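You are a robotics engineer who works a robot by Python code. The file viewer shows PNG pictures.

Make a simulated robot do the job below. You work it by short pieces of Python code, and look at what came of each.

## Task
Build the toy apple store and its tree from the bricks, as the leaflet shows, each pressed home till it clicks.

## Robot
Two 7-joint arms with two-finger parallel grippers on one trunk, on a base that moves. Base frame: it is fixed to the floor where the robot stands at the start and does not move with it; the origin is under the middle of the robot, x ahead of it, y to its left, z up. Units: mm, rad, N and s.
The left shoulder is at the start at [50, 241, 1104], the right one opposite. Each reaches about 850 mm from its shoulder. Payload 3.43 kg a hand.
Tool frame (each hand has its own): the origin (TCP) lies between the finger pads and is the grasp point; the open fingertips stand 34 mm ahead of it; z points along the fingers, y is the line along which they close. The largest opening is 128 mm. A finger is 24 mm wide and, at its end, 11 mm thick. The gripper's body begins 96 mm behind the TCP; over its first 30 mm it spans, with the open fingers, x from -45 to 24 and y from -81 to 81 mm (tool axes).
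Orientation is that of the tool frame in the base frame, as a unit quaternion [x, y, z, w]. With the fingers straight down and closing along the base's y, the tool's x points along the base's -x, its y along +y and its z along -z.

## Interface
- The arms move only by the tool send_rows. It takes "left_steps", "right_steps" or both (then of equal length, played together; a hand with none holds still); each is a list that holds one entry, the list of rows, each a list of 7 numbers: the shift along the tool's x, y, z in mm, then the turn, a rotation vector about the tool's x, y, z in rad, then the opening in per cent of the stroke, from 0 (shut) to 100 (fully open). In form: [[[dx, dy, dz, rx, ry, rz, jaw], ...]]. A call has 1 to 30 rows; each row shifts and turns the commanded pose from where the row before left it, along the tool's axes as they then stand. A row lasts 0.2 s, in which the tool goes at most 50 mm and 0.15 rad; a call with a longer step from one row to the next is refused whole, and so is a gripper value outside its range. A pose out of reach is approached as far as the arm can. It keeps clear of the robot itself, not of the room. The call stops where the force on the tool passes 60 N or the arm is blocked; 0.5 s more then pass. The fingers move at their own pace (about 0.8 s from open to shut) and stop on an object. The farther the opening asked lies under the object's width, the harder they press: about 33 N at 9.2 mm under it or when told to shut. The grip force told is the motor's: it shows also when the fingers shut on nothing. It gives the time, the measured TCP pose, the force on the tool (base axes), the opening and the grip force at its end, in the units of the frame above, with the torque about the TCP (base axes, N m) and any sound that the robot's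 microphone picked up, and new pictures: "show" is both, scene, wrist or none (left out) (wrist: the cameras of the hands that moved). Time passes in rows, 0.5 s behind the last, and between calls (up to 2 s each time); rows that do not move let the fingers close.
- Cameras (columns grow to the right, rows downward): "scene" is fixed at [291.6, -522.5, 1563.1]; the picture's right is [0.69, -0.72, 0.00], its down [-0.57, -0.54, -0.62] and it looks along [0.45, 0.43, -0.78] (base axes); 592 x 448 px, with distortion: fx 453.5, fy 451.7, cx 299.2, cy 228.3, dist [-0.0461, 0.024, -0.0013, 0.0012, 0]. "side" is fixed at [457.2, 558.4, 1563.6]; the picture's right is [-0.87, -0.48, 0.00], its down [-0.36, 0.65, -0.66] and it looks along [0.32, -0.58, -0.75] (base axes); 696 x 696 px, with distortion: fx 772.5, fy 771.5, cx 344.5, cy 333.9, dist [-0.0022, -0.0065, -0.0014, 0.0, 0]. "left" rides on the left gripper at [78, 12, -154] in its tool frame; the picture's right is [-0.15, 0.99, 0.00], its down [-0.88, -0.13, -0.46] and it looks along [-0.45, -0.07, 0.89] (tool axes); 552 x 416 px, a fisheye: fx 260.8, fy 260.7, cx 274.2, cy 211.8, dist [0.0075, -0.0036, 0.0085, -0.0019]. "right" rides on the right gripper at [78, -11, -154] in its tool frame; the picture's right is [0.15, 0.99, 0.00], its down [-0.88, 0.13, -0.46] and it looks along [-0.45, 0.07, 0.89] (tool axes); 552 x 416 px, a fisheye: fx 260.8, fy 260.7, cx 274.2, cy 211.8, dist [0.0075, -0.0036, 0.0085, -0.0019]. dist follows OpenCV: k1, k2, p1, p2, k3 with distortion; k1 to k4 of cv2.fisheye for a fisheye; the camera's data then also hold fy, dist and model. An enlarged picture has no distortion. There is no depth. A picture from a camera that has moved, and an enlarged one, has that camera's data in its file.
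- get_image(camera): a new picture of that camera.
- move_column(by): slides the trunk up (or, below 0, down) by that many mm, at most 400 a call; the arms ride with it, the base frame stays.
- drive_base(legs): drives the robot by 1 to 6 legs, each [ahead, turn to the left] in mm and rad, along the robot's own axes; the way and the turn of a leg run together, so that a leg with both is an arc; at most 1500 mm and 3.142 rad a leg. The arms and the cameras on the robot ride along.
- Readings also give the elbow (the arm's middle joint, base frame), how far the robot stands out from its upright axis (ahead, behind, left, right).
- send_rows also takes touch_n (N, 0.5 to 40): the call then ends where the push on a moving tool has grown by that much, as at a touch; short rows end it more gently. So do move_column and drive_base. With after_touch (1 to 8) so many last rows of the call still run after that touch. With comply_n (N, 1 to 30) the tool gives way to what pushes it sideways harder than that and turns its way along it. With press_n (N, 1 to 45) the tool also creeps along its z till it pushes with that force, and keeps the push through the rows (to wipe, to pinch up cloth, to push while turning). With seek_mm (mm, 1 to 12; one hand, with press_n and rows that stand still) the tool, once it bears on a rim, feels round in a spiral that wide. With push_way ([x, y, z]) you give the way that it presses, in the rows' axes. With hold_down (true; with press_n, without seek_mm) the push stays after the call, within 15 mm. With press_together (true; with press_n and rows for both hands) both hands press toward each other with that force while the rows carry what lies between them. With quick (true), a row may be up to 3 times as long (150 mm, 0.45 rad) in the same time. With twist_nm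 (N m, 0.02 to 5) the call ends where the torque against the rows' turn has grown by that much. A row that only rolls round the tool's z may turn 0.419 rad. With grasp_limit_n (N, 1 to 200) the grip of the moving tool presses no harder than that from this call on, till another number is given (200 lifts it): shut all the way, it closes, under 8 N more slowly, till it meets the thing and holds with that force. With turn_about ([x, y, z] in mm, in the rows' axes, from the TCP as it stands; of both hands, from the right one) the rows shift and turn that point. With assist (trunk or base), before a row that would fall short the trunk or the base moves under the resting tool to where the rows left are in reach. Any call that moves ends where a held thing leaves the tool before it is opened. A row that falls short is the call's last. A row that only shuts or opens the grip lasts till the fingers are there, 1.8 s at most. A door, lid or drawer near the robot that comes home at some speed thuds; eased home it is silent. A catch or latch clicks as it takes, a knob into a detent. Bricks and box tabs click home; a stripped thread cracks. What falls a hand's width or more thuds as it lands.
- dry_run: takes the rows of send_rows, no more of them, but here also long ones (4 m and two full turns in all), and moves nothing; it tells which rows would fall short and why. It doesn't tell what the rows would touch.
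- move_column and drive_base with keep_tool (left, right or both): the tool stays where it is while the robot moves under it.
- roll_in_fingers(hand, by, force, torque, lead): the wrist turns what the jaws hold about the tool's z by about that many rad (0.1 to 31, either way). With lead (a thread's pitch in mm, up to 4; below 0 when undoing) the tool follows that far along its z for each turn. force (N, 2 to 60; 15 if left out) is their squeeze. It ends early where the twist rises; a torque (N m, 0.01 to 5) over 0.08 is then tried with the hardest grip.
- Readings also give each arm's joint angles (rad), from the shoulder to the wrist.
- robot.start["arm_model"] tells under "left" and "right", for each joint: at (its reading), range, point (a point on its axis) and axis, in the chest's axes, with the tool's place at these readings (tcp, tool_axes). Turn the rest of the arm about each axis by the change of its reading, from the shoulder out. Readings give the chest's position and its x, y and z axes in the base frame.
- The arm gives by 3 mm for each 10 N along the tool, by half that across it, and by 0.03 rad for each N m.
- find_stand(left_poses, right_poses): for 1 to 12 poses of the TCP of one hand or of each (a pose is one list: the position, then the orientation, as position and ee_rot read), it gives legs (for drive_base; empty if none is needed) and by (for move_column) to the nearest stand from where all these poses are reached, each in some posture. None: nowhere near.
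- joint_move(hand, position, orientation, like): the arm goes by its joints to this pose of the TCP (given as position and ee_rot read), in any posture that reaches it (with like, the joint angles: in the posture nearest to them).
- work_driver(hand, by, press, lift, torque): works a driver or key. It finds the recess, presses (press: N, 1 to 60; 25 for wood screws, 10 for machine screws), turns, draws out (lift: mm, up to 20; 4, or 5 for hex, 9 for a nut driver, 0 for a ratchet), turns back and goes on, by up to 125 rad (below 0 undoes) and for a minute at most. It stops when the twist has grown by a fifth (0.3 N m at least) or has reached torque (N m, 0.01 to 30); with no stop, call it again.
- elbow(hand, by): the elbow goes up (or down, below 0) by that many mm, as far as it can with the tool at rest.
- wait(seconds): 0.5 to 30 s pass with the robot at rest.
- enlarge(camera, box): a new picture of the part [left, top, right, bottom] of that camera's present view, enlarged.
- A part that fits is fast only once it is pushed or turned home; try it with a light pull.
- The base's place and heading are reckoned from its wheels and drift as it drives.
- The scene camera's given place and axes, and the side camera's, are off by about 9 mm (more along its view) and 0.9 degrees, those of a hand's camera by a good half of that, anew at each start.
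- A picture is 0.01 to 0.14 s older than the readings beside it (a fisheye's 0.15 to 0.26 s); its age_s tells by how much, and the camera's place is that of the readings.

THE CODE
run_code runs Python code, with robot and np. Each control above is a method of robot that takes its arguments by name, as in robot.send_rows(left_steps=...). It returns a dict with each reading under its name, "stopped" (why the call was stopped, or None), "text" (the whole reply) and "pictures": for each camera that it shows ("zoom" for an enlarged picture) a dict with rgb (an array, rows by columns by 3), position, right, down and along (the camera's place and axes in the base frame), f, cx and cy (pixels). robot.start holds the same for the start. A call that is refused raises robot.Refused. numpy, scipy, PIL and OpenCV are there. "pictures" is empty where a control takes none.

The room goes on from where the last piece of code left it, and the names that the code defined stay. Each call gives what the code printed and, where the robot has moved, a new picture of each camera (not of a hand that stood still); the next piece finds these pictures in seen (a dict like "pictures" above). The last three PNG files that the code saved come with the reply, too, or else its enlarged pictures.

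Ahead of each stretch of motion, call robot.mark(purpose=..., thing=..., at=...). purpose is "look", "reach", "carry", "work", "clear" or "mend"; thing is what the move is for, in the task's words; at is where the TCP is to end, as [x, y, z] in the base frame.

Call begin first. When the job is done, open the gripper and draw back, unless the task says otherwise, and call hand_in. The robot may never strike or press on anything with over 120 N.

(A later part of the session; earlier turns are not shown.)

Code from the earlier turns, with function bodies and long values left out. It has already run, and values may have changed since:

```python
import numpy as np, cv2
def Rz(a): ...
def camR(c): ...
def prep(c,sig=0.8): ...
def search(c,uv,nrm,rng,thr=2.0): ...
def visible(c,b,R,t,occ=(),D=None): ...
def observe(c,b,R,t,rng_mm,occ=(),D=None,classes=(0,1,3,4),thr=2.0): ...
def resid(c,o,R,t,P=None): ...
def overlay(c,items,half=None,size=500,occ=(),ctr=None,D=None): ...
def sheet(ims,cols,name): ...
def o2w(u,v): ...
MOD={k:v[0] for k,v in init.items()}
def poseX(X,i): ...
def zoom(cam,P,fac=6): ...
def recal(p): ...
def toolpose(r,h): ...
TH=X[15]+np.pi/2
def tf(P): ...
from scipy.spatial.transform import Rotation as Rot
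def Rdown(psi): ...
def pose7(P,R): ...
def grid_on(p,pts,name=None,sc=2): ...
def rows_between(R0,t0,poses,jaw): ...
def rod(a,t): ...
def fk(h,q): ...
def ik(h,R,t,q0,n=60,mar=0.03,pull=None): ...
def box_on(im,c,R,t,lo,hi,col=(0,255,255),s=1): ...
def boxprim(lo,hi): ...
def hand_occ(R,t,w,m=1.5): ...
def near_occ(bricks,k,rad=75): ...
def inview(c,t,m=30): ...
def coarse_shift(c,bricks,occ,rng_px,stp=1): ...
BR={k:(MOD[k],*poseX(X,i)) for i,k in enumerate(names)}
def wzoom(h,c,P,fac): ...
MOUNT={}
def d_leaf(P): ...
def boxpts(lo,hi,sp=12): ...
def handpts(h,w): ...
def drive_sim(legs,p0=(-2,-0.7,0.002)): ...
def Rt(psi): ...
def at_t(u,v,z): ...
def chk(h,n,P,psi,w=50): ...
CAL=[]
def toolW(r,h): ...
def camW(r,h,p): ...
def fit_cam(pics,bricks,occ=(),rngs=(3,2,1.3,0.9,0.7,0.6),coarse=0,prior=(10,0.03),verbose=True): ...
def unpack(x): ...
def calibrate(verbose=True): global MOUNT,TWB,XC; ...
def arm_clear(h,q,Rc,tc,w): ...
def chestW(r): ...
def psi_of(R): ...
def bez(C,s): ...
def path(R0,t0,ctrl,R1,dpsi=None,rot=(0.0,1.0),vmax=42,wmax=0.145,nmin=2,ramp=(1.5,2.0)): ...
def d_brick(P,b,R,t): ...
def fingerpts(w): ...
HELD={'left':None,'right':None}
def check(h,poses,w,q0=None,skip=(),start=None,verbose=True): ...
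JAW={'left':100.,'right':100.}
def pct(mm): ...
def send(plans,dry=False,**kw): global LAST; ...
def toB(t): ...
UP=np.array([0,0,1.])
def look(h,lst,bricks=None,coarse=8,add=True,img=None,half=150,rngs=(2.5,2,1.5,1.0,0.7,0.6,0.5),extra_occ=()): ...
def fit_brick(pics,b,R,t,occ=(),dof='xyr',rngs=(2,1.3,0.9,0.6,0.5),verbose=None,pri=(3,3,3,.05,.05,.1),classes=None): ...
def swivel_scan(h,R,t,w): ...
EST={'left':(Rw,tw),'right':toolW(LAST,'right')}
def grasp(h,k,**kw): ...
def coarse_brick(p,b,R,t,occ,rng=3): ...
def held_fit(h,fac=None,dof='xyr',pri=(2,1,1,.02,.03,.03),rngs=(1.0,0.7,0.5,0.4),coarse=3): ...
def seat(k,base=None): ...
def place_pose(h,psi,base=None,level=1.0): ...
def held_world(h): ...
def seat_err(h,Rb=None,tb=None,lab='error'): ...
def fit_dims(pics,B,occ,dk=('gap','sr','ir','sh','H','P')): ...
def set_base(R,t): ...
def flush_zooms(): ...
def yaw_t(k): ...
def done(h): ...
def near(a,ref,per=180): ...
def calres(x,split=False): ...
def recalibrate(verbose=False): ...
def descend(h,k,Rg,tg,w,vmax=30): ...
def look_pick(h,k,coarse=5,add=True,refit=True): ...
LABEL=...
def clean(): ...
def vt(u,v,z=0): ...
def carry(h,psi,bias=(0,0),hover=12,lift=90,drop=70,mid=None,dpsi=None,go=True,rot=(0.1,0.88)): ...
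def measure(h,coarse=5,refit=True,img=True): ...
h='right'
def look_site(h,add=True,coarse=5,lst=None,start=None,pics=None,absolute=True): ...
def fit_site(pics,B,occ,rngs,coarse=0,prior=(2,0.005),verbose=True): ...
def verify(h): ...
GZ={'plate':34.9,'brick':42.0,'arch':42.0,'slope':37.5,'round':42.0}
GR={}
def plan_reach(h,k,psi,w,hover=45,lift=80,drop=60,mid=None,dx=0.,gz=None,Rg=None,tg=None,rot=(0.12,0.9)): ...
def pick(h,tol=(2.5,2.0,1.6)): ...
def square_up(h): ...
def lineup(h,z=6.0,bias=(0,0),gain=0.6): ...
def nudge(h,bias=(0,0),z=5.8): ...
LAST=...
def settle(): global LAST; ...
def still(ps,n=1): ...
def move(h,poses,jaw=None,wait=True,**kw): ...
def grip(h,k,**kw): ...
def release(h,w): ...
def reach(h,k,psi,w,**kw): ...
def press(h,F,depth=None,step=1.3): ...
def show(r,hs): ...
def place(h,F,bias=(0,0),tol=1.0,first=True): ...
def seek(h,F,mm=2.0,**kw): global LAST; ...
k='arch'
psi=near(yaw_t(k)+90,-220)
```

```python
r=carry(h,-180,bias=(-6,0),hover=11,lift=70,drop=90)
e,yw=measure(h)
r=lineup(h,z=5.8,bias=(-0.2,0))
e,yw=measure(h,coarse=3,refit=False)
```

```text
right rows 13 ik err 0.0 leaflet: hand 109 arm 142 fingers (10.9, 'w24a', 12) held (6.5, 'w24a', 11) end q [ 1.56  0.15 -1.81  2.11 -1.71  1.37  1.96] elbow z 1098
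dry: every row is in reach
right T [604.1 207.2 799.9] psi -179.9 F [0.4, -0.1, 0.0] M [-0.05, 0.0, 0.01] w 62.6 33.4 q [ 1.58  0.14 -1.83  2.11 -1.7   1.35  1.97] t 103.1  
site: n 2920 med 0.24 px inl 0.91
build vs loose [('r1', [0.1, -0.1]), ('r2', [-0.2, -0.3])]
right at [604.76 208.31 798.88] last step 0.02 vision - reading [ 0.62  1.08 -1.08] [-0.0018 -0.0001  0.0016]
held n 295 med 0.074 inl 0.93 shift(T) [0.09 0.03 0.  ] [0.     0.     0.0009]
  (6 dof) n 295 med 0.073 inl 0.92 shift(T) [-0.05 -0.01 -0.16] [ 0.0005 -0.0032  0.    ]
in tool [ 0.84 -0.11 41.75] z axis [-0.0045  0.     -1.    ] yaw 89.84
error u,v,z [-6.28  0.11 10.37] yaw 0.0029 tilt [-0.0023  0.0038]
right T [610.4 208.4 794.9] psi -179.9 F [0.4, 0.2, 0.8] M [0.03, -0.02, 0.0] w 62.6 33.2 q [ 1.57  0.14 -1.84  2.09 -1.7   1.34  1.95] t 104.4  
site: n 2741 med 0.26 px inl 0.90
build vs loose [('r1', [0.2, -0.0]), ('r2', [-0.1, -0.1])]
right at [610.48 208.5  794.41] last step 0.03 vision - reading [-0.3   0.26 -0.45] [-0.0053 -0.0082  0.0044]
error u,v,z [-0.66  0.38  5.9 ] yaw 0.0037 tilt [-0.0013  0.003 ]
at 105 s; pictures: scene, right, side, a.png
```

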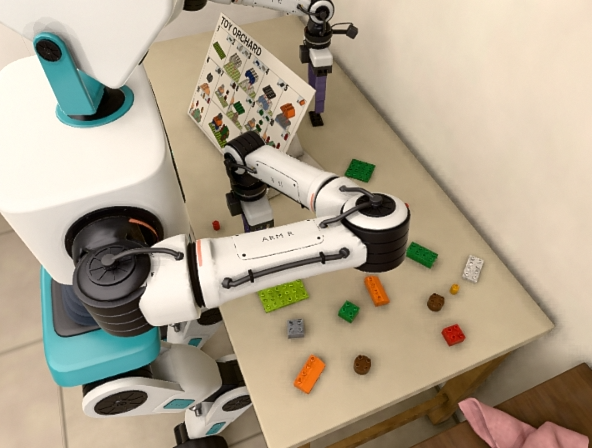

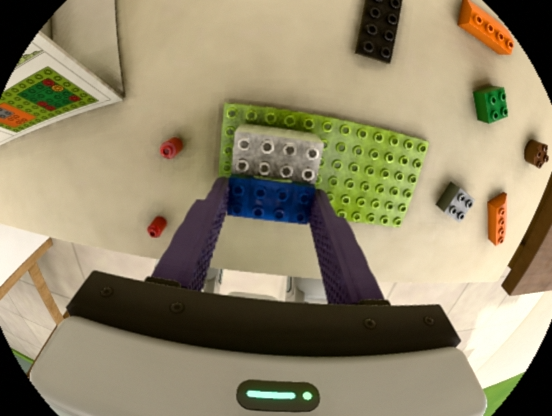

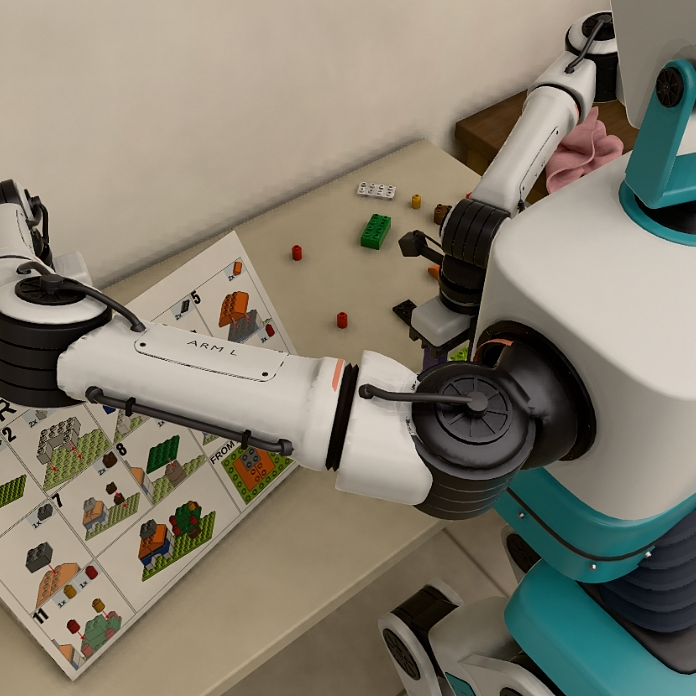

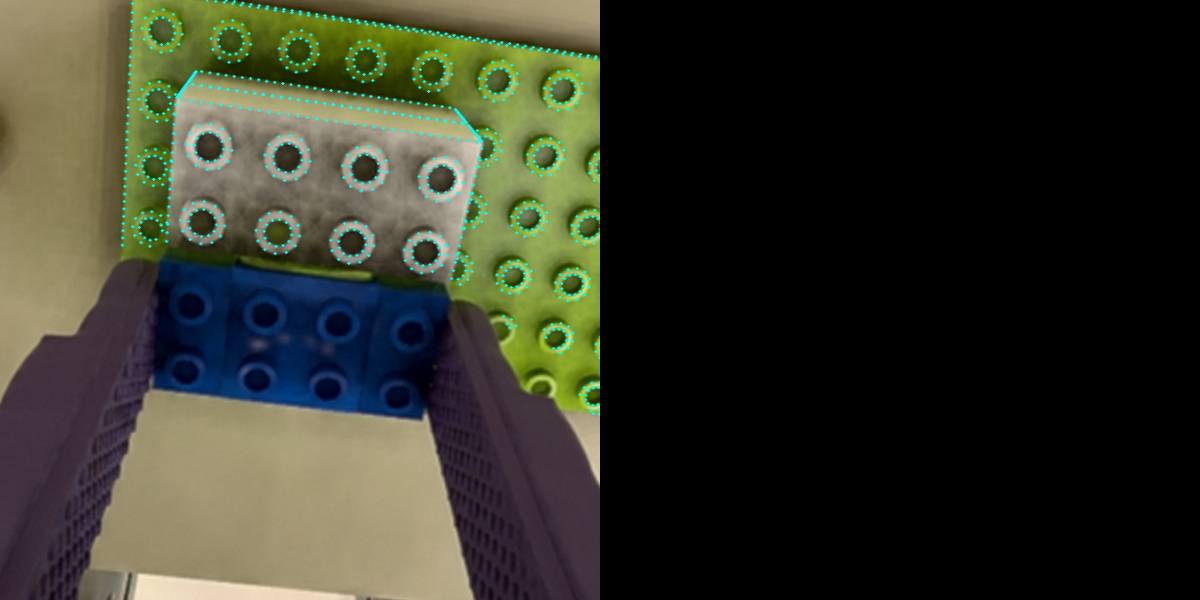

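```python
def set_on(h,z=2.6,bias=(0,0),gain=1.0):
    k,Rh,th=HELD[h]; R0,t0=EST[h]; tp=seat(k)[1]-R0@th+vt(*bias)
    d=(tp-t0)*[1,1,0]*gain; dz=t0[2]-(tp[2]+z)
    up=max(0,4.9-(t0[2]-tp[2])) if np.linalg.norm(d)>0.3 else 0
    ps=[(R0,t0+d+UP*up),(R0,t0+d+UP*(up-dz)/2),(R0,t0+d-UP*dz)]
    robot.mark(purpose='carry',thing=LABEL[k],at=toB(tp))
    return move(h,ps)
def press(h,F,depth=None,step=1.5):
    k,Rh,th=HELD[h]; R0,t0=EST[h]; tp=seat(k)[1]-R0@th
    depth=depth or (t0[2]-tp[2])+F*0.4+3
    n=min(30,int(np.ceil(depth/step)))
    ps=[(R0,t0-UP*depth*i/n) for i in range(1,n+1)]
    robot.mark(purpose='work',thing=LABEL[k],at=toB(tp))
    r=move(h,ps,touch_n=F,wait=False); print('HEARD',r.get('heard')); return r
r=set_on(h,bias=(-0.2,0)); print(LAST.get('right_mean force'))
e,yw=measure(h,coarse=3,refit=False)
if e[2]<3.7:
    r=press(h,22); dz=verify(h)
```

```text
right T [611.  206.9 792.4] psi 180.0 F [-0.1, 0.4, 2.9] M [0.03, 0.01, -0.02] w 62.6 32.8 q [ 1.57  0.16 -1.84  2.09 -1.7   1.33  1.93] t 106.0  
[0.22, -0.15, 2.86]
site: n 2678 med 0.25 px inl 0.91
build vs loose [('r1', [0.1, -0.8]), ('r2', [-0.0, -0.8])]
right at [611.46 207.22 791.83] last step 0.01 vision - reading [ 0.48  0.21 -0.43] [-0.0026 -0.0017  0.0024]
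error u,v,z [0.   0.02 3.32] yaw 0.0017 tilt [0.0051 0.0003]
right T [612.4 208.3 787.9] psi 180.0 F [-1.6, 0.1, 1.0] M [0.03, 0.0, 0.03] w 62.6 32.9 q [ 1.56  0.16 -1.84  2.09 -1.71  1.33  1.93] t 109.1 stopped in row 11 (right hand): the force on the tool changed by as much as click
HEARD click
site: n 2674 med 0.25 px inl 0.91
build vs loose [('r1', [0.2, -0.2]), ('r2', [0.1, -0.2])]
right at [611.69 207.03 788.58] last step 0.03 vision - reading [-0.69 -1.25  0.72] [-0.0022 -0.0007  0.0018]
by the hand: u,v,z [0.05 0.04 0.07] yaw 0.0011 tilt [ 0.0061 -0.0001]
from the seat, free n 274 med 0.077 inl 0.92 shift(T) [-0.05 -0.02 -0.3 ] [-0.0005  0.0094  0.0008]
height only n 274 med 0.083 inl 0.85 shift(T) [ 0.    0.   -0.31] [0. 0. 0.]
at 109 s; pictures: scene, right, side, a.png
```

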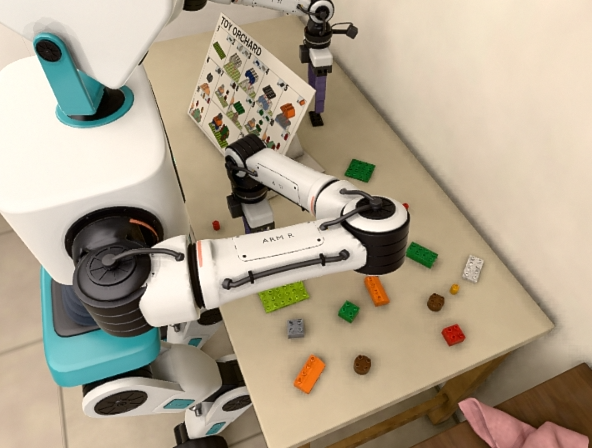

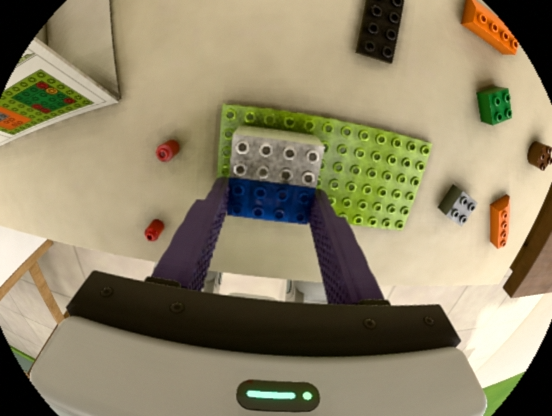

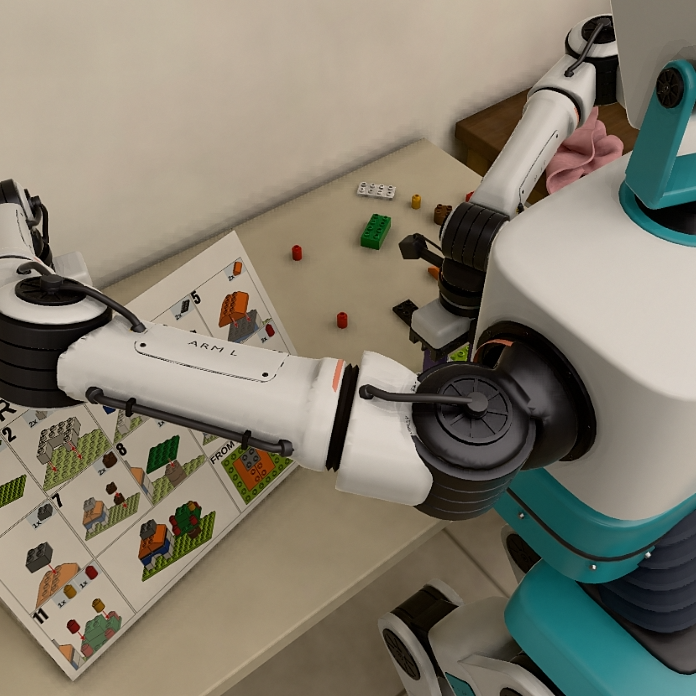

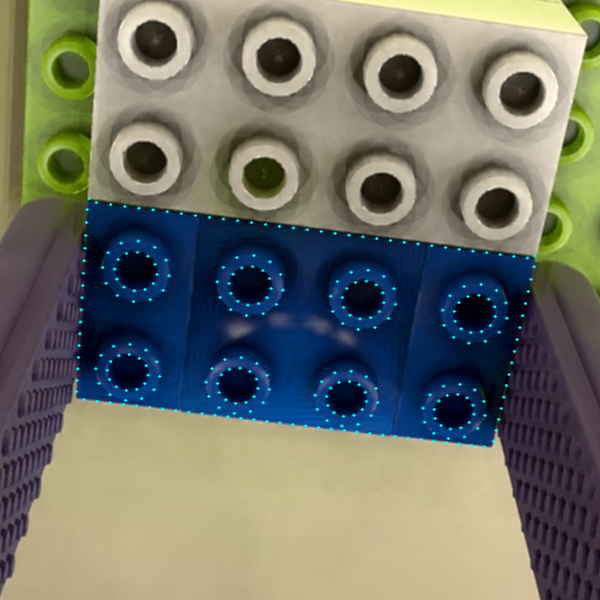

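```python
release(h,74)
recalibrate()
GZ['plate']=34.7
def pick(h,tol=(2.5,2.0,1.6),**kw):
    k,Rg,tg,w,psi=GR[h]; thin=MOD[k][0]=='plate'
    PP,occ=look_pick(h,k)
    robot.mark(purpose='reach',thing=LABEL[k],at=toB(tg))
    R0,t0=EST[h]; Rn=Rot.from_rotvec(Rot.from_matrix(Rg@R0.T).as_rotvec()*[.7,.7,1]).as_matrix()@R0
    descend(h,k,Rn,tg,w,vmax=20)
    PP,occ=look_pick(h,k,coarse=3,refit=False); e=Rg.T@(tg-EST[h][1]); print('to go in tool axes',e.round(2),'force',LAST[h+'_mean force'])
    if any(abs(e)>tol) or (thin and e[2]>0.8):
        assert np.abs(e).max()<4
        move(h,[(EST[h][0],tg)]); PP,occ=look_pick(h,k,coarse=3,refit=False); e=Rg.T@(tg-EST[h][1]); print('to go in tool axes',e.round(2),'force',LAST[h+'_mean force'])
        assert all(abs(e)<tol)
    r=grip(h,k,**kw); im,p=held_fit(h,dof='xy' if MOD[k][2]==1 else 'xyr'); sheet([im],1,'a.png'); return r
k='bk1'; psi=near(yaw_t(k)+90,-90)
r=reach(h,k,psi,76,lift=60,drop=40)
r=pick(h)
```

```text
right T [612.3 208.2 788. ] psi 180.0 F [-0.4, -0.8, -0.1] M [0.0, 0.0, 0.02] w 74.3 0.0 q [ 1.56  0.16 -1.84  2.09 -1.71  1.33  1.93] t 109.9  
right rows 14 ik err 0.0 leaflet: hand 118 arm 197 fingers (5.0, 'arch', 0) held (999, '') end q [ 1.59  0.39 -1.82  1.76 -1.6   1.33 -0.19] elbow z 1109
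dry: every row is in reach
right T [766.9 137.7 802.1] psi -92.0 F [-0.3, -0.2, 0.4] M [0.03, -0.01, 0.01] w 74.3 0.0 q [ 1.61  0.39 -1.82  1.76 -1.58  1.33 -0.18] t 113.1  
coarse [0.  0.9] 1.37
fit_cam n 3659 med px 0.36 inl 0.84 dx [ 0.4   0.29 -0.94] [-0.001  -0.0001 -0.0005]
right vision - reading [ 0.28  0.29 -0.87] [-0.0009 -0.0005 -0.0005]
bk1 n 319 med 0.063 inl 0.94 shift(T) [ 0.25 -0.08  0.  ] [0.     0.     0.0007]
right at [766.95 138.1  801.33] bk1 in tool [-0.33 -0.26 80.16] ['base', 'g24', 'r3', 'r4']
right rows 5 ik err 0.0 leaflet: hand 120 arm 186 fingers (5.1, 'bk1', 3) held (999, '') end q [ 1.53  0.36 -1.87  1.71 -1.66  1.26 -0.19] elbow z 1083
right T [766.9 137.7 755.5] psi -92.0 F [-1.2, 0.7, 3.7] M [0.07, 0.23, 0.03] w 74.4 0.7 q [ 1.53  0.37 -1.87  1.72 -1.66  1.27 -0.18] t 114.8  
coarse [0.7 0. ] 1.3
fit_cam n 2485 med px 0.34 inl 0.85 dx [-0.67  1.03  0.47] [-0.0025 -0.0025 -0.0008]
right vision - reading [-0.59  0.47  0.59] [-0.0013 -0.0033 -0.0008]
right at [766.4  138.22 755.98] bk1 in tool [-0.4   0.68 34.82] ['base', 'r3', 'r4']
to go in tool axes [-0.4   0.72  0.12] force [-0.58, 0.44, 2.72]
right T [766.3 138.1 756.3] psi -91.7 F [-0.7, 0.4, 2.3] M [0.02, 0.05, -0.01] w 62.4 32.5 q [ 1.53  0.37 -1.87  1.71 -1.66  1.27 -0.19] t 116.6  
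fit_cam n 1752 med px 0.27 inl 0.90 dx [ 0.98 -0.52 -0.31] [-0.0006  0.0001 -0.    ]
right vision - reading [ 1.12 -0.17 -0.26] [-0.0006 -0.0001 -0.    ]
right at [767.42 137.93 756.03] bk1 in tool [-0.13 -0.29 34.87] ['base', 'r3', 'r4']
held n 322 med 0.049 inl 0.94 shift(T) [ 0.05 -0.09  0.  ] [ 0.      0.     -0.0026]
  (6 dof) n 322 med 0.051 inl 0.95 shift(T) [ 0.02 -0.1  -0.21] [-0.0019  0.0016 -0.0008]
in tool [-0.24 -0.12 34.87] z axis [-6.e-04 -0.e+00 -1.e+00] yaw -89.85
at 117 s; pictures: scene, right, side, a.png
```

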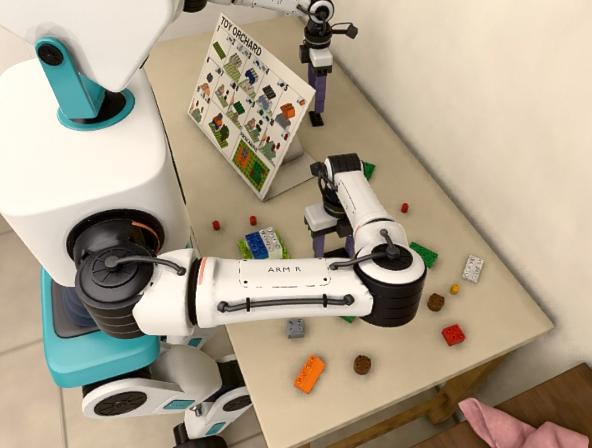

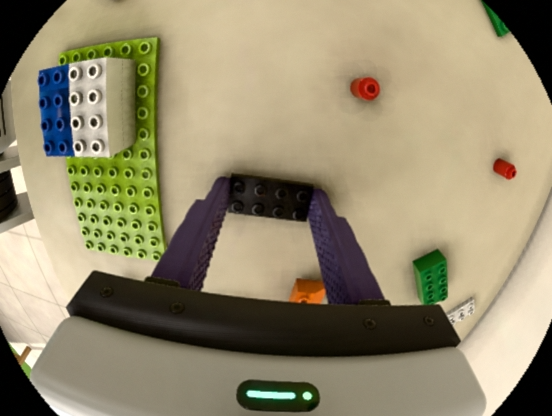

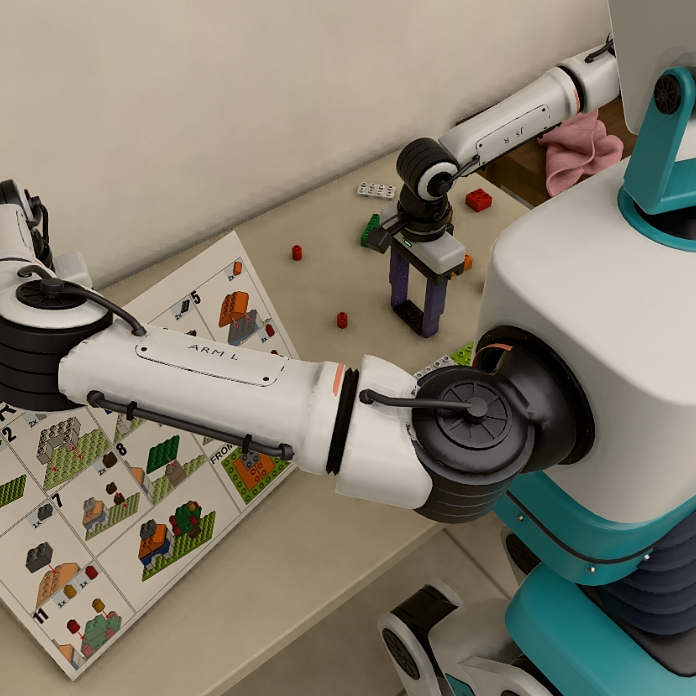

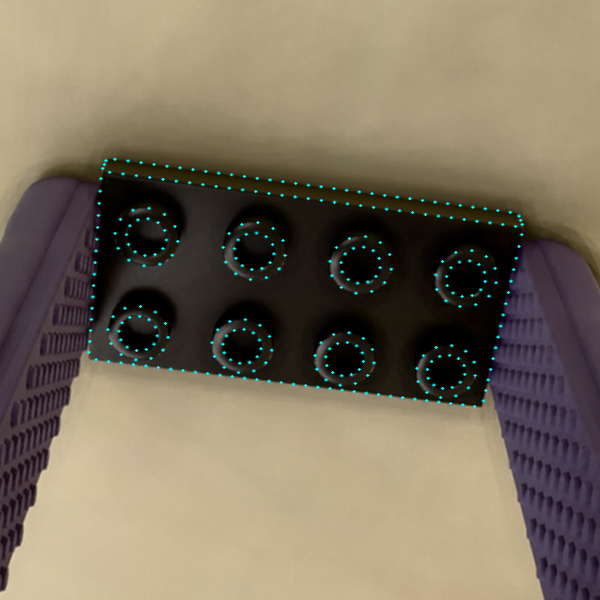

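```python
def place(h,F,bias=(0,0),first=True,zs=2.6):
    e,yw=measure(h,refit=first)
    if np.hypot(*(e[:2]-bias))>0.8 or e[2]>7.8 or abs(yw)>0.012:
        lineup(h,z=5.8,bias=bias); e,yw=measure(h,coarse=3,refit=False)
    assert np.hypot(*e[:2])<1.8 and abs(yw)<0.015
    for it in range(3):
        set_on(h,z=zs,bias=bias); print('force',LAST[h+'_mean force']); e,yw=measure(h,coarse=3,refit=False)
        if e[2]<3.75 and np.hypot(*e[:2])<0.5: break
    else: raise RuntimeError('not on the studs')
    r=press(h,F); dz=verify(h); e,yw=seat_err(h)
    return r.get('heard'),round(float(e[2]),2),round(float(dz),2)
r=carry(h,-90,hover=7.5,lift=100,drop=40)
print(place(h,28))
```

```text
right rows 9 ik err 0.0 leaflet: hand 122 arm 188 fingers (5.2, 'arch', 8) held (3.4, 'arch', 8) end q [ 1.63  0.22 -1.82  2.11 -1.65  1.34  0.29] elbow z 1113
dry: every row is in reach
right T [627.2 191.2 806.9] psi -89.8 F [0.1, -0.4, 0.1] M [0.01, 0.02, -0.01] w 62.4 33.1 q [ 1.62  0.22 -1.82  2.12 -1.66  1.34  0.3 ] t 118.7  
site: n 2408 med 0.26 px inl 0.87
build vs loose [('r2', [-0.2, 0.1])]
right at [626.93 191.09 807.63] last step 0.02 vision - reading [-0.46 -0.07  0.34] [-0.0013 -0.0052  0.0008]
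held n 317 med 0.063 inl 0.93 shift(T) [-0.06  0.01  0.  ] [0.     0.     0.0013]
  (6 dof) n 315 med 0.065 inl 0.96 shift(T) [ 0.01 -0.08 -0.17] [ 0.0018  0.0052 -0.0021]
in tool [-0.23 -0.18 34.87] z axis [-6.e-04  0.e+00 -1.e+00] yaw -89.93
error u,v,z [-1.01 -0.35  6.79] yaw -0.0004 tilt [-0.004  -0.0021]
right T [629.5 190.4 807.2] psi -89.8 F [0.0, 0.1, 0.5] M [-0.01, 0.0, 0.02] w 62.4 33.4 q [ 1.62  0.23 -1.82  2.11 -1.66  1.34  0.3 ] t 119.9  
site: n 2386 med 0.26 px inl 0.90
build vs loose [('r2', [-0.1, -0.1])]
right at [628.54 191.39 806.85] last step 0.02 vision - reading [-0.82  1.02 -0.23] [-0.0012 -0.0055  0.0008]
error u,v,z [0.71 0.06 6.02] yaw -0.0004 tilt [-0.0043 -0.0021]
right T [629.8 189.9 804.9] psi -89.8 F [0.0, -0.2, 5.4] M [0.02, 0.19, 0.0] w 62.4 33.0 q [ 1.61  0.22 -1.82  2.11 -1.66  1.34  0.3 ] t 121.2  
force [-0.05, -0.4, 5.18]
site: n 2370 med 0.26 px inl 0.88
build vs loose [('r2', [0.0, 0.1])]
right at [628.78 191.54 805.03] last step 0.02 vision - reading [-1.09  1.6   0.25] [ 0.0001 -0.0012  0.0024]
error u,v,z [0.82 0.05 4.2 ] yaw -0.0005 tilt [-0.0005 -0.0007]
right T [627.2 190.6 803.5] psi -89.9 F [0.4, 1.0, 5.7] M [0.03, 0.01, -0.01] w 62.4 33.0 q [ 1.61  0.23 -1.82  2.12 -1.67  1.34  0.3 ] t 122.5  
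force [0.62, 0.61, 4.87]
site: n 2367 med 0.26 px inl 0.88
build vs loose [('r2', [0.2, 0.0])]
right at [627.94 191.36 804.13] last step 0.03 vision - reading [0.76 0.72 0.64] [-0.0003 -0.0007  0.0035]
error u,v,z [-0.06 -0.    3.29] yaw 0.0006 tilt [-0.005  -0.0042]
right T [627.6 191.1 800.8] psi -89.8 F [0.8, -1.1, 0.7] M [0.08, 0.03, 0.02] w 62.4 32.9 q [ 1.61  0.22 -1.83  2.11 -1.67  1.34  0.3 ] t 125.7 stopped in row 11 (right hand): the force on the tool changed by as much as click
HEARD click
site: n 2923 med 0.26 px inl 0.89
build vs loose [('r2', [0.3, 0.3])]
right at [628.39 191.81 800.83] last step 0.03 vision - reading [0.78 0.66 0.04] [0.0002 0.0011 0.0018]
by the hand: u,v,z [-0.05  0.05 -0.  ] yaw 0.0006 tilt [-0.001  -0.0014]
from the seat, free n 318 med 0.076 inl 0.96 shift(T) [-0.05 -0.05 -0.18] [ 0.0033  0.0062 -0.0021]
height only n 320 med 0.078 inl 0.94 shift(T) [ 0.    0.   -0.09] [0. 0. 0.]
error u,v,z [-0.05  0.05 -0.  ] yaw 0.0006 tilt [-0.001  -0.0014]
('click', -0.0, -0.09)
at 126 s; pictures: scene, right, side, a.png
```

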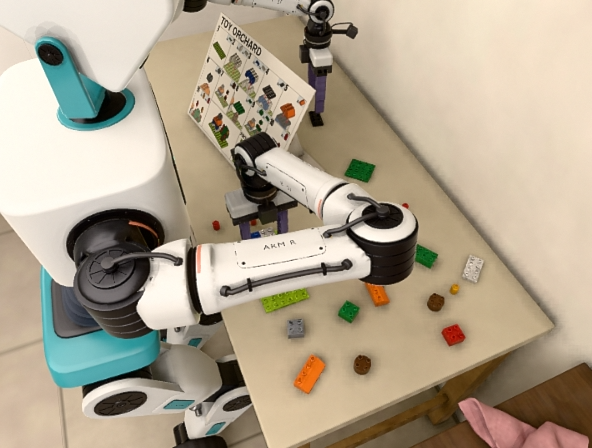

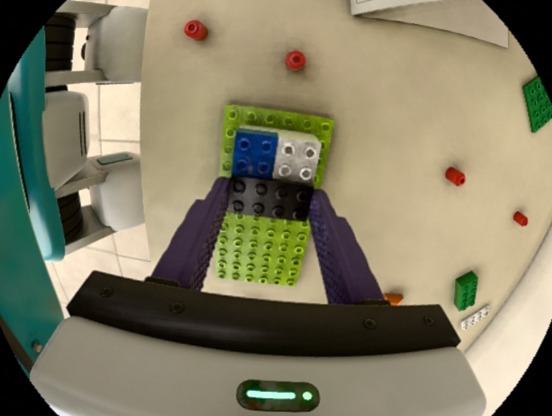

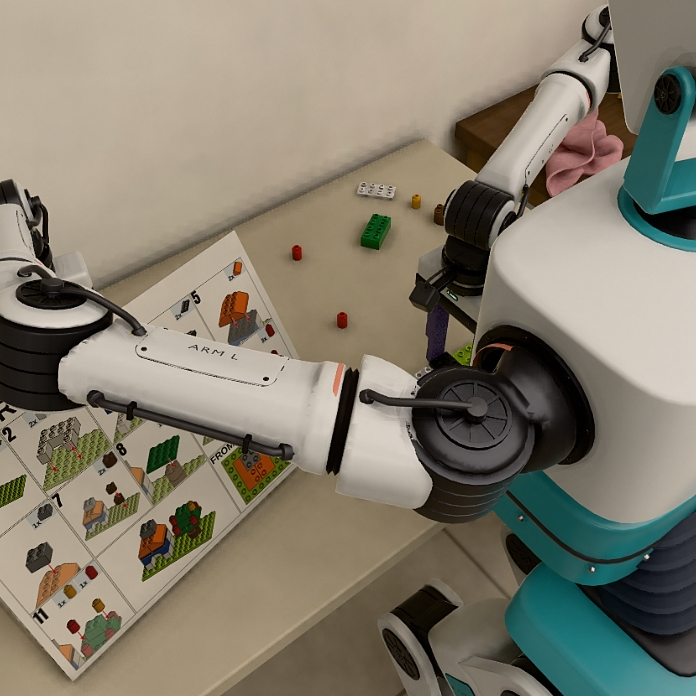

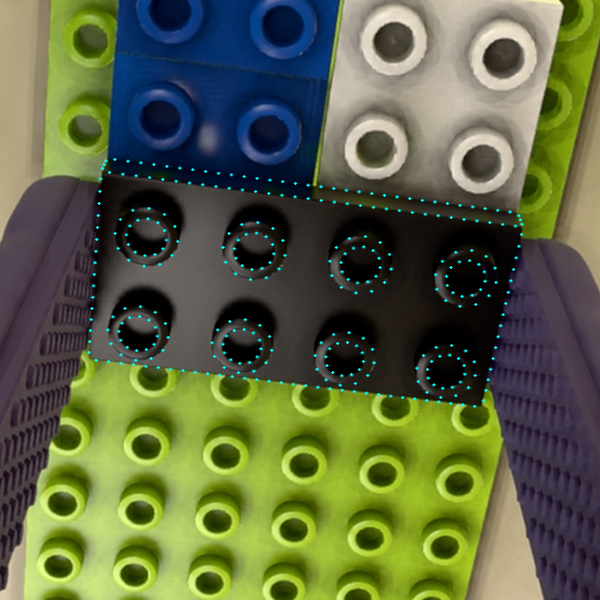

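```python
DRIFT={'right':np.array([0.5,0.1]),'left':np.array([0.3,-0.1])}
def set_on(h,z=2.6,bias=(0,0),gain=1.0):
    k,Rh,th=HELD[h]; R0,t0=EST[h]; tp=seat(k)[1]-R0@th+vt(*bias)
    rest=t0[2]-tp[2]<4.6
    d=(tp-t0)*[1,1,0]*gain-(0 if rest else vt(*DRIFT[h])); dz=t0[2]-(tp[2]+z)
    up=max(0,5.0-(t0[2]-tp[2]))+(max(0,LAST[h+'_mean force'][2])*0.3 if rest else 0)
    ps=[(R0,t0+d+UP*up),(R0,t0+d+UP*(up-dz)/2),(R0,t0+d-UP*dz)]
    robot.mark(purpose='carry',thing=LABEL[k],at=toB(tp))
    return move(h,ps)
release(h,74)
k='or2'; psi=near(yaw_t(k)+90,-54)
r=reach(h,k,psi,76,lift=50,drop=40)
h='left'; k='bk2'
PP,occ=look_pick(h,k)
Rg=Rt(near(yaw_t(k)+90,170)); tg=BR[k][2]+UP*34.9; GR[h]=(k,Rg,tg,78,168.)
print(LAST['left_joint angles'],LAST['left_elbow'],LAST['chest position'])
c=check(h,[(Rg,tg+UP*z) for z in (40,20,0)],78,start=EST[h])
```

```text
right T [627.2 191.  800.3] psi -89.8 F [-0.2, 0.1, -0.3] M [0.03, -0.01, -0.06] w 73.6 0.1 q [ 1.6   0.22 -1.83  2.11 -1.67  1.34  0.3 ] t 126.5  
right rows 11 ik err 8.3 leaflet: hand 153 arm 209 fingers (5.1, 'bk1', 0) held (999, '') end q [ 2.2   1.29 -2.54  2.48 -1.76  1.23 -1.08] elbow z 1144
dry: every row is in reach
right T [610.9 -90.5 803.1] psi -53.8 F [-1.1, 0.3, -0.4] M [0.0, 0.01, 0.02] w 73.6 0.0 q [ 1.66  1.4  -1.96  2.48 -1.8   1.38 -1.12] t 129.1  
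coarse [-1.4 -0.7] 1.36
fit_cam n 996 med px 0.38 inl 0.72 dx [-1.75  0.08  0.83] [-0.0033 -0.0032 -0.0015]
left vision - reading [-0.94 -0.78  0.44] [-0.0017 -0.0042 -0.0015]
bk2 n 310 med 0.094 inl 0.81 shift(T) [ 0.01 -0.03  0.  ] [ 0.      0.     -0.0019]
left at [923.25 600.12 816.13] bk2 in tool [ 1.77 -0.24 94.98] ['g44']
[1.745, 0.763, -2.117, 1.035, -1.23, 1.278, 0.007] [834.2, 331.8, 1126.5] [395.0, 43.7, 1098.9]
left rows 3 ik err 0.0 leaflet: hand 69 arm 19 fingers (7.2, 'bk2', 2) held (999, '') end q [ 1.62  0.72 -2.12  0.97 -1.23  1.17 -0.03] elbow z 1102
at 130 s; pictures: scene, right, side, 498_zoom.png, 499_zoom.png, 500_zoom.png
```

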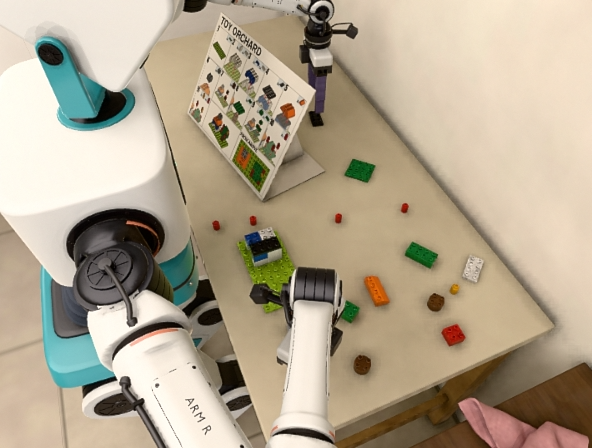

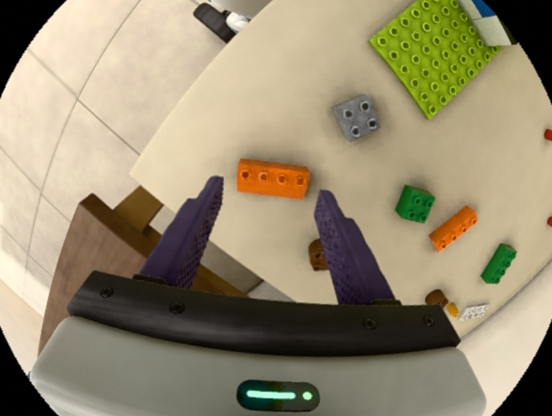

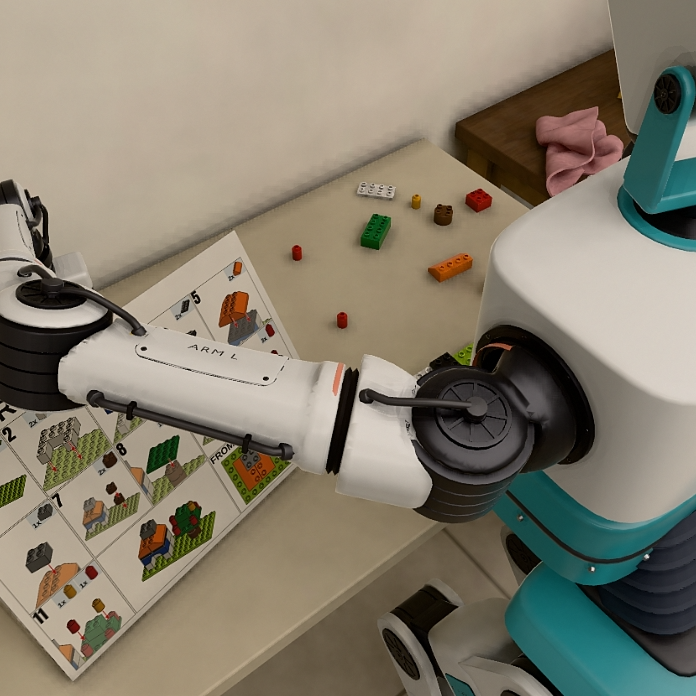

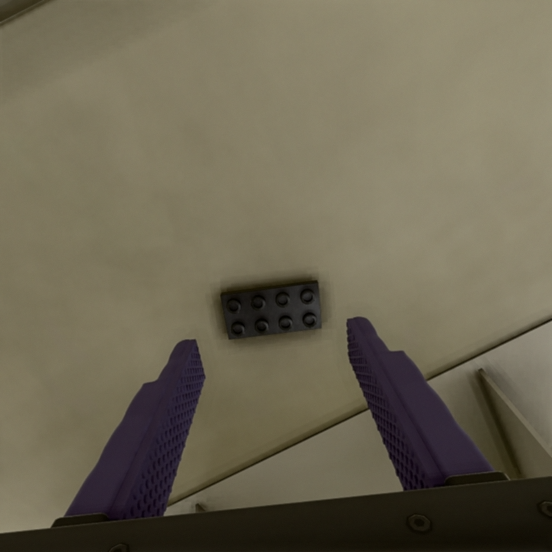

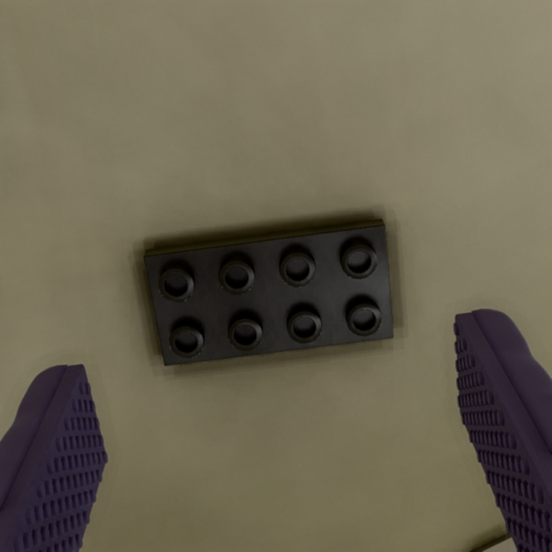

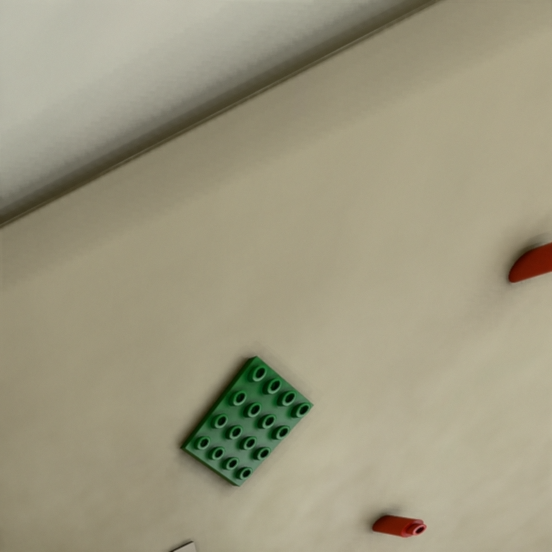

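```python
robot.mark(purpose='reach',thing=LABEL[k],at=toB(tg))
LAST=robot.elbow(hand='left',by=32); show(LAST,['left'])
r=pick(h)
print(arm_clear('left',LAST['left_joint angles'],*chestW(LAST),64))
```

```text
left T [924.4 600.8 815.8] psi 168.8 F [0.1, -0.7, 0.2] M [0.0, -0.04, -0.02] w 77.7 0.1 q [ 1.88  0.68 -2.43  1.04 -0.99  1.16 -0.05] t 130.7  
coarse [-1.4  0. ] 1.34
fit_cam n 995 med px 0.37 inl 0.71 dx [-1.46 -0.92  0.3 ] [ 0.0009 -0.0027 -0.0016]
left vision - reading [-0.6  -1.    0.18] [ 0.0019 -0.0021 -0.0016]
bk2 n 312 med 0.094 inl 0.80 shift(T) [ 0.01 -0.01  0.  ] [ 0.      0.     -0.0017]
left at [923.76 599.76 815.97] bk2 in tool [ 1.17 -0.5  94.81] ['g44']
left rows 5 ik err 0.0 leaflet: hand 69 arm 31 fingers (7.2, 'bk2', 3) held (999, '') end q [ 1.74  0.65 -2.42  0.97 -0.98  1.07 -0.08] elbow z 1127
left T [922.2 600.5 756.7] psi 168.3 F [-0.3, 0.1, -0.3] M [-0.02, 0.01, 0.0] w 77.7 0.0 q [ 1.65  0.7  -2.2   0.96 -1.16  1.14 -0.05] t 132.1  
coarse [1.  1.5] 1.29
fit_cam n 952 med px 0.32 inl 0.77 dx [ 2.07 -1.29  0.31] [ 0.003   0.0001 -0.0019]
left vision - reading [2.25 0.23 0.49] [ 0.0027  0.0013 -0.0019]
left at [924.59 600.8  757.18] bk2 in tool [ 0.94  0.74 36.02] ['g44']
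to go in tool axes [0.96 0.77 1.12] force [-0.36, 0.05, -0.36]
left T [924.7 600.3 756.6] psi 168.4 F [0.2, 0.2, -0.2] M [0.05, -0.03, 0.03] w 77.8 0.4 q [ 1.65  0.7  -2.2   0.95 -1.15  1.14 -0.05] t 133.1  
coarse [0. 1.] 1.3
fit_cam n 950 med px 0.32 inl 0.77 dx [ 0.84 -1.06 -0.51] [ 0.001   0.0008 -0.0015]
left vision - reading [ 1.07 -0.42 -0.4 ] [ 0.0006  0.0011 -0.0015]
left at [925.8  599.87 756.09] bk2 in tool [-0.42  0.14 34.93] ['g44']
to go in tool axes [-0.42  0.11  0.03] force [0.0, 0.22, 0.92]
left T [925.6 599.7 754.7] psi 168.2 F [0.1, -0.2, 2.7] M [0.0, 0.03, -0.05] w 62.7 33.0 q [ 1.65  0.7  -2.2   0.95 -1.16  1.14 -0.04] t 134.9  
fit_cam n 381 med px 0.36 inl 0.70 dx [ 0.77 -3.31 -1.48] [ 0.006   0.0103 -0.0023]
left vision - reading [ 0.24 -2.32 -0.46] [ 0.0014  0.0119 -0.0023]
left at [925.88 597.38 754.23] bk2 in tool [-0.64 -2.26 33.08] ['g44']
held n 321 med 0.115 inl 0.87 shift(T) [0.02 0.02 0.  ] [ 0.      0.     -0.0012]
  (6 dof) n 320 med 0.068 inl 0.90 shift(T) [-0.82  0.18 -1.68] [-0.0007  0.0149  0.0019]
in tool [ 0.22 -0.09 33.07] z axis [-0.0113 -0.     -0.9999] yaw 90.07
(np.float64(70.65356736363049), np.float64(23.64952050787727), array([ 845.26659642,  313.48082597, 1109.23387061]))
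at 135 s; pictures: scene, left, side, a.png
```

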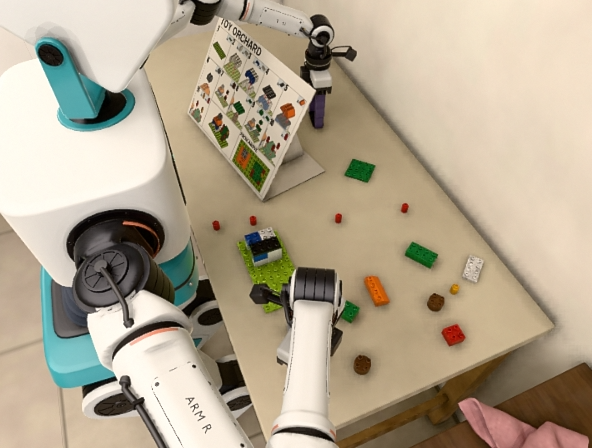

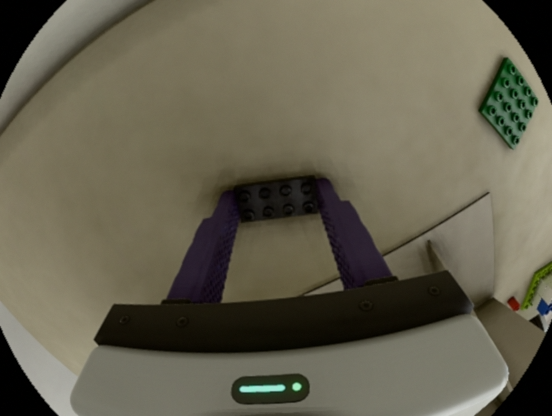

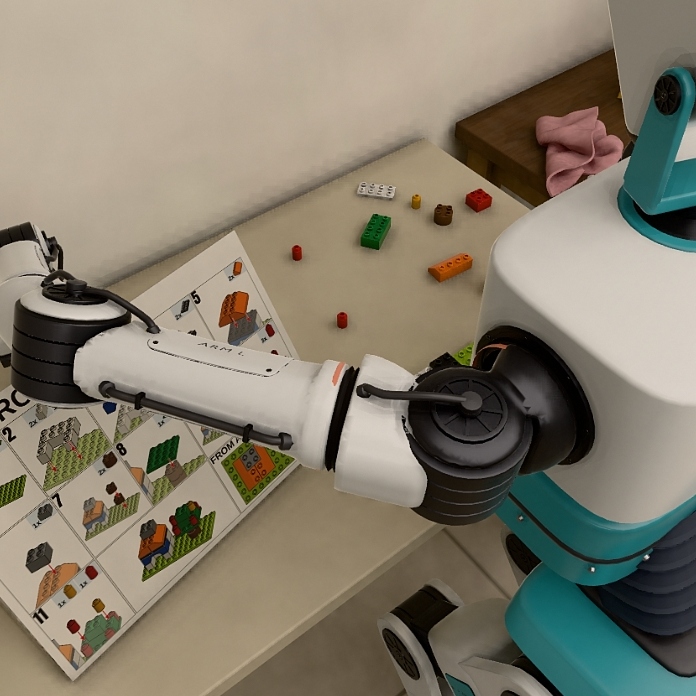

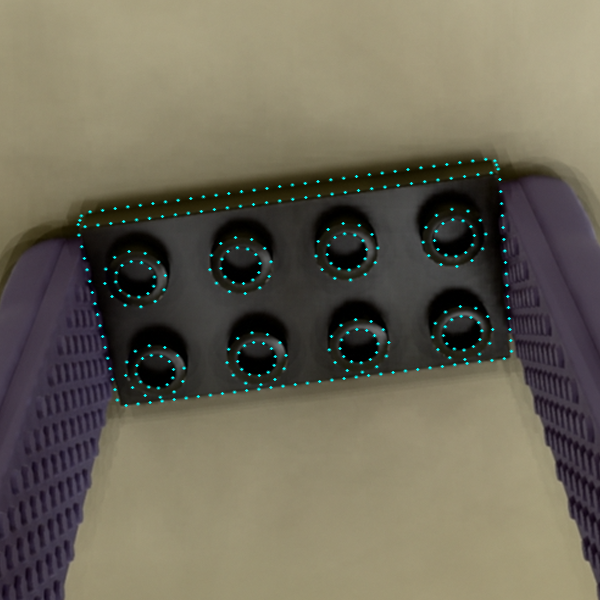

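```python
CAL.pop(); Rc_,tc_=CAL[-1][3:5]; Rw=Rc_@MOUNT[h][0].T; EST[h]=(Rw,tc_-Rw@MOUNT[h][1])
R,t=EST[h]; HELD[h]=(k,R.T@BR[k][1],R.T@(BR[k][2]-t)); square_up(h); im,p=held_fit(h)
def grip(h,k,**kw):
    R,t=EST[h]; r=move(h,[(R,t)],0.,wait=False,**kw)
    HELD[h]=(k,R.T@BR[k][1],R.T@(BR[k][2]-t))
    PP,occ=look_pick(h,k,coarse=0,refit=False,add=False); R1,t1=EST[h]
    if abs(t1[2]-t[2])<0.5 and np.linalg.norm(Rot.from_matrix(R1@R.T).as_rotvec())<0.006: R,t=R1,t1
    else: print('kept the pose from before the grip')
    EST[h]=(R,t); HELD[h]=(k,R.T@BR[k][1],R.T@(BR[k][2]-t)); square_up(h); return r
Rp,tp=place_pose(h,90); print(psi_of(Rp))
R0,t0=EST[h]; te=tp+vt(0,5,10)
ps=path(R0,t0,[t0+UP*170,at_t(975,560,950),at_t(1020,200,960),at_t(740,130,930),te+UP*110,te+UP*60,te],Rp,dpsi=-78,rot=(0.45,0.9),ramp=(2,3.5))
c=check(h,ps,64,start=EST[h]); ok=send({h:(ps,0.,EST[h])},dry=True)
print([(Rz(TH).T@p[1]).round(0).tolist() for p in ps])
```

```text
held n 319 med 0.077 inl 0.88 shift(T) [-0.05  0.12  0.  ] [ 0.      0.     -0.0013]
  (6 dof) n 320 med 0.073 inl 0.89 shift(T) [ 0.02 -0.01  0.04] [-0.0019  0.0024  0.0011]
in tool [-0.7  -0.13 34.93] z axis [ 1.e-04 -0.e+00 -1.e+00] yaw 90.08
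-269.7267924529285
left rows 25 ik err 0.0 leaflet: hand 48 arm 32 fingers (7.5, 'w24a', 24) held (5.9, 'arch', 24) end q [ 1.94  0.18 -2.07  2.17 -1.49  1.02  0.32] elbow z 1203
dry: every row is in reach
[[926.0, 600.0, 766.0], [927.0, 598.0, 796.0], [931.0, 590.0, 835.0], [938.0, 570.0, 870.0], [943.0, 539.0, 895.0], [944.0, 503.0, 911.0], [940.0, 464.0, 923.0], [933.0, 425.0, 930.0], [920.0, 387.0, 934.0], [904.0, 351.0, 936.0], [882.0, 317.0, 937.0], [857.0, 287.0, 936.0], [830.0, 262.0, 933.0], [802.0, 243.0, 929.0], [774.0, 229.0, 925.0], [747.0, 220.0, 919.0], [722.0, 215.0, 913.0], [699.0, 213.0, 905.0], [678.0, 213.0, 896.0], [660.0, 216.0, 886.0], [645.0, 220.0, 873.0], [634.0, 224.0, 857.0], [629.0, 227.0, 834.0], [628.0, 228.0, 817.0], [628.0, 228.0, 811.0]]
at 135 s; pictures: scene, side, 522_zoom.png
```

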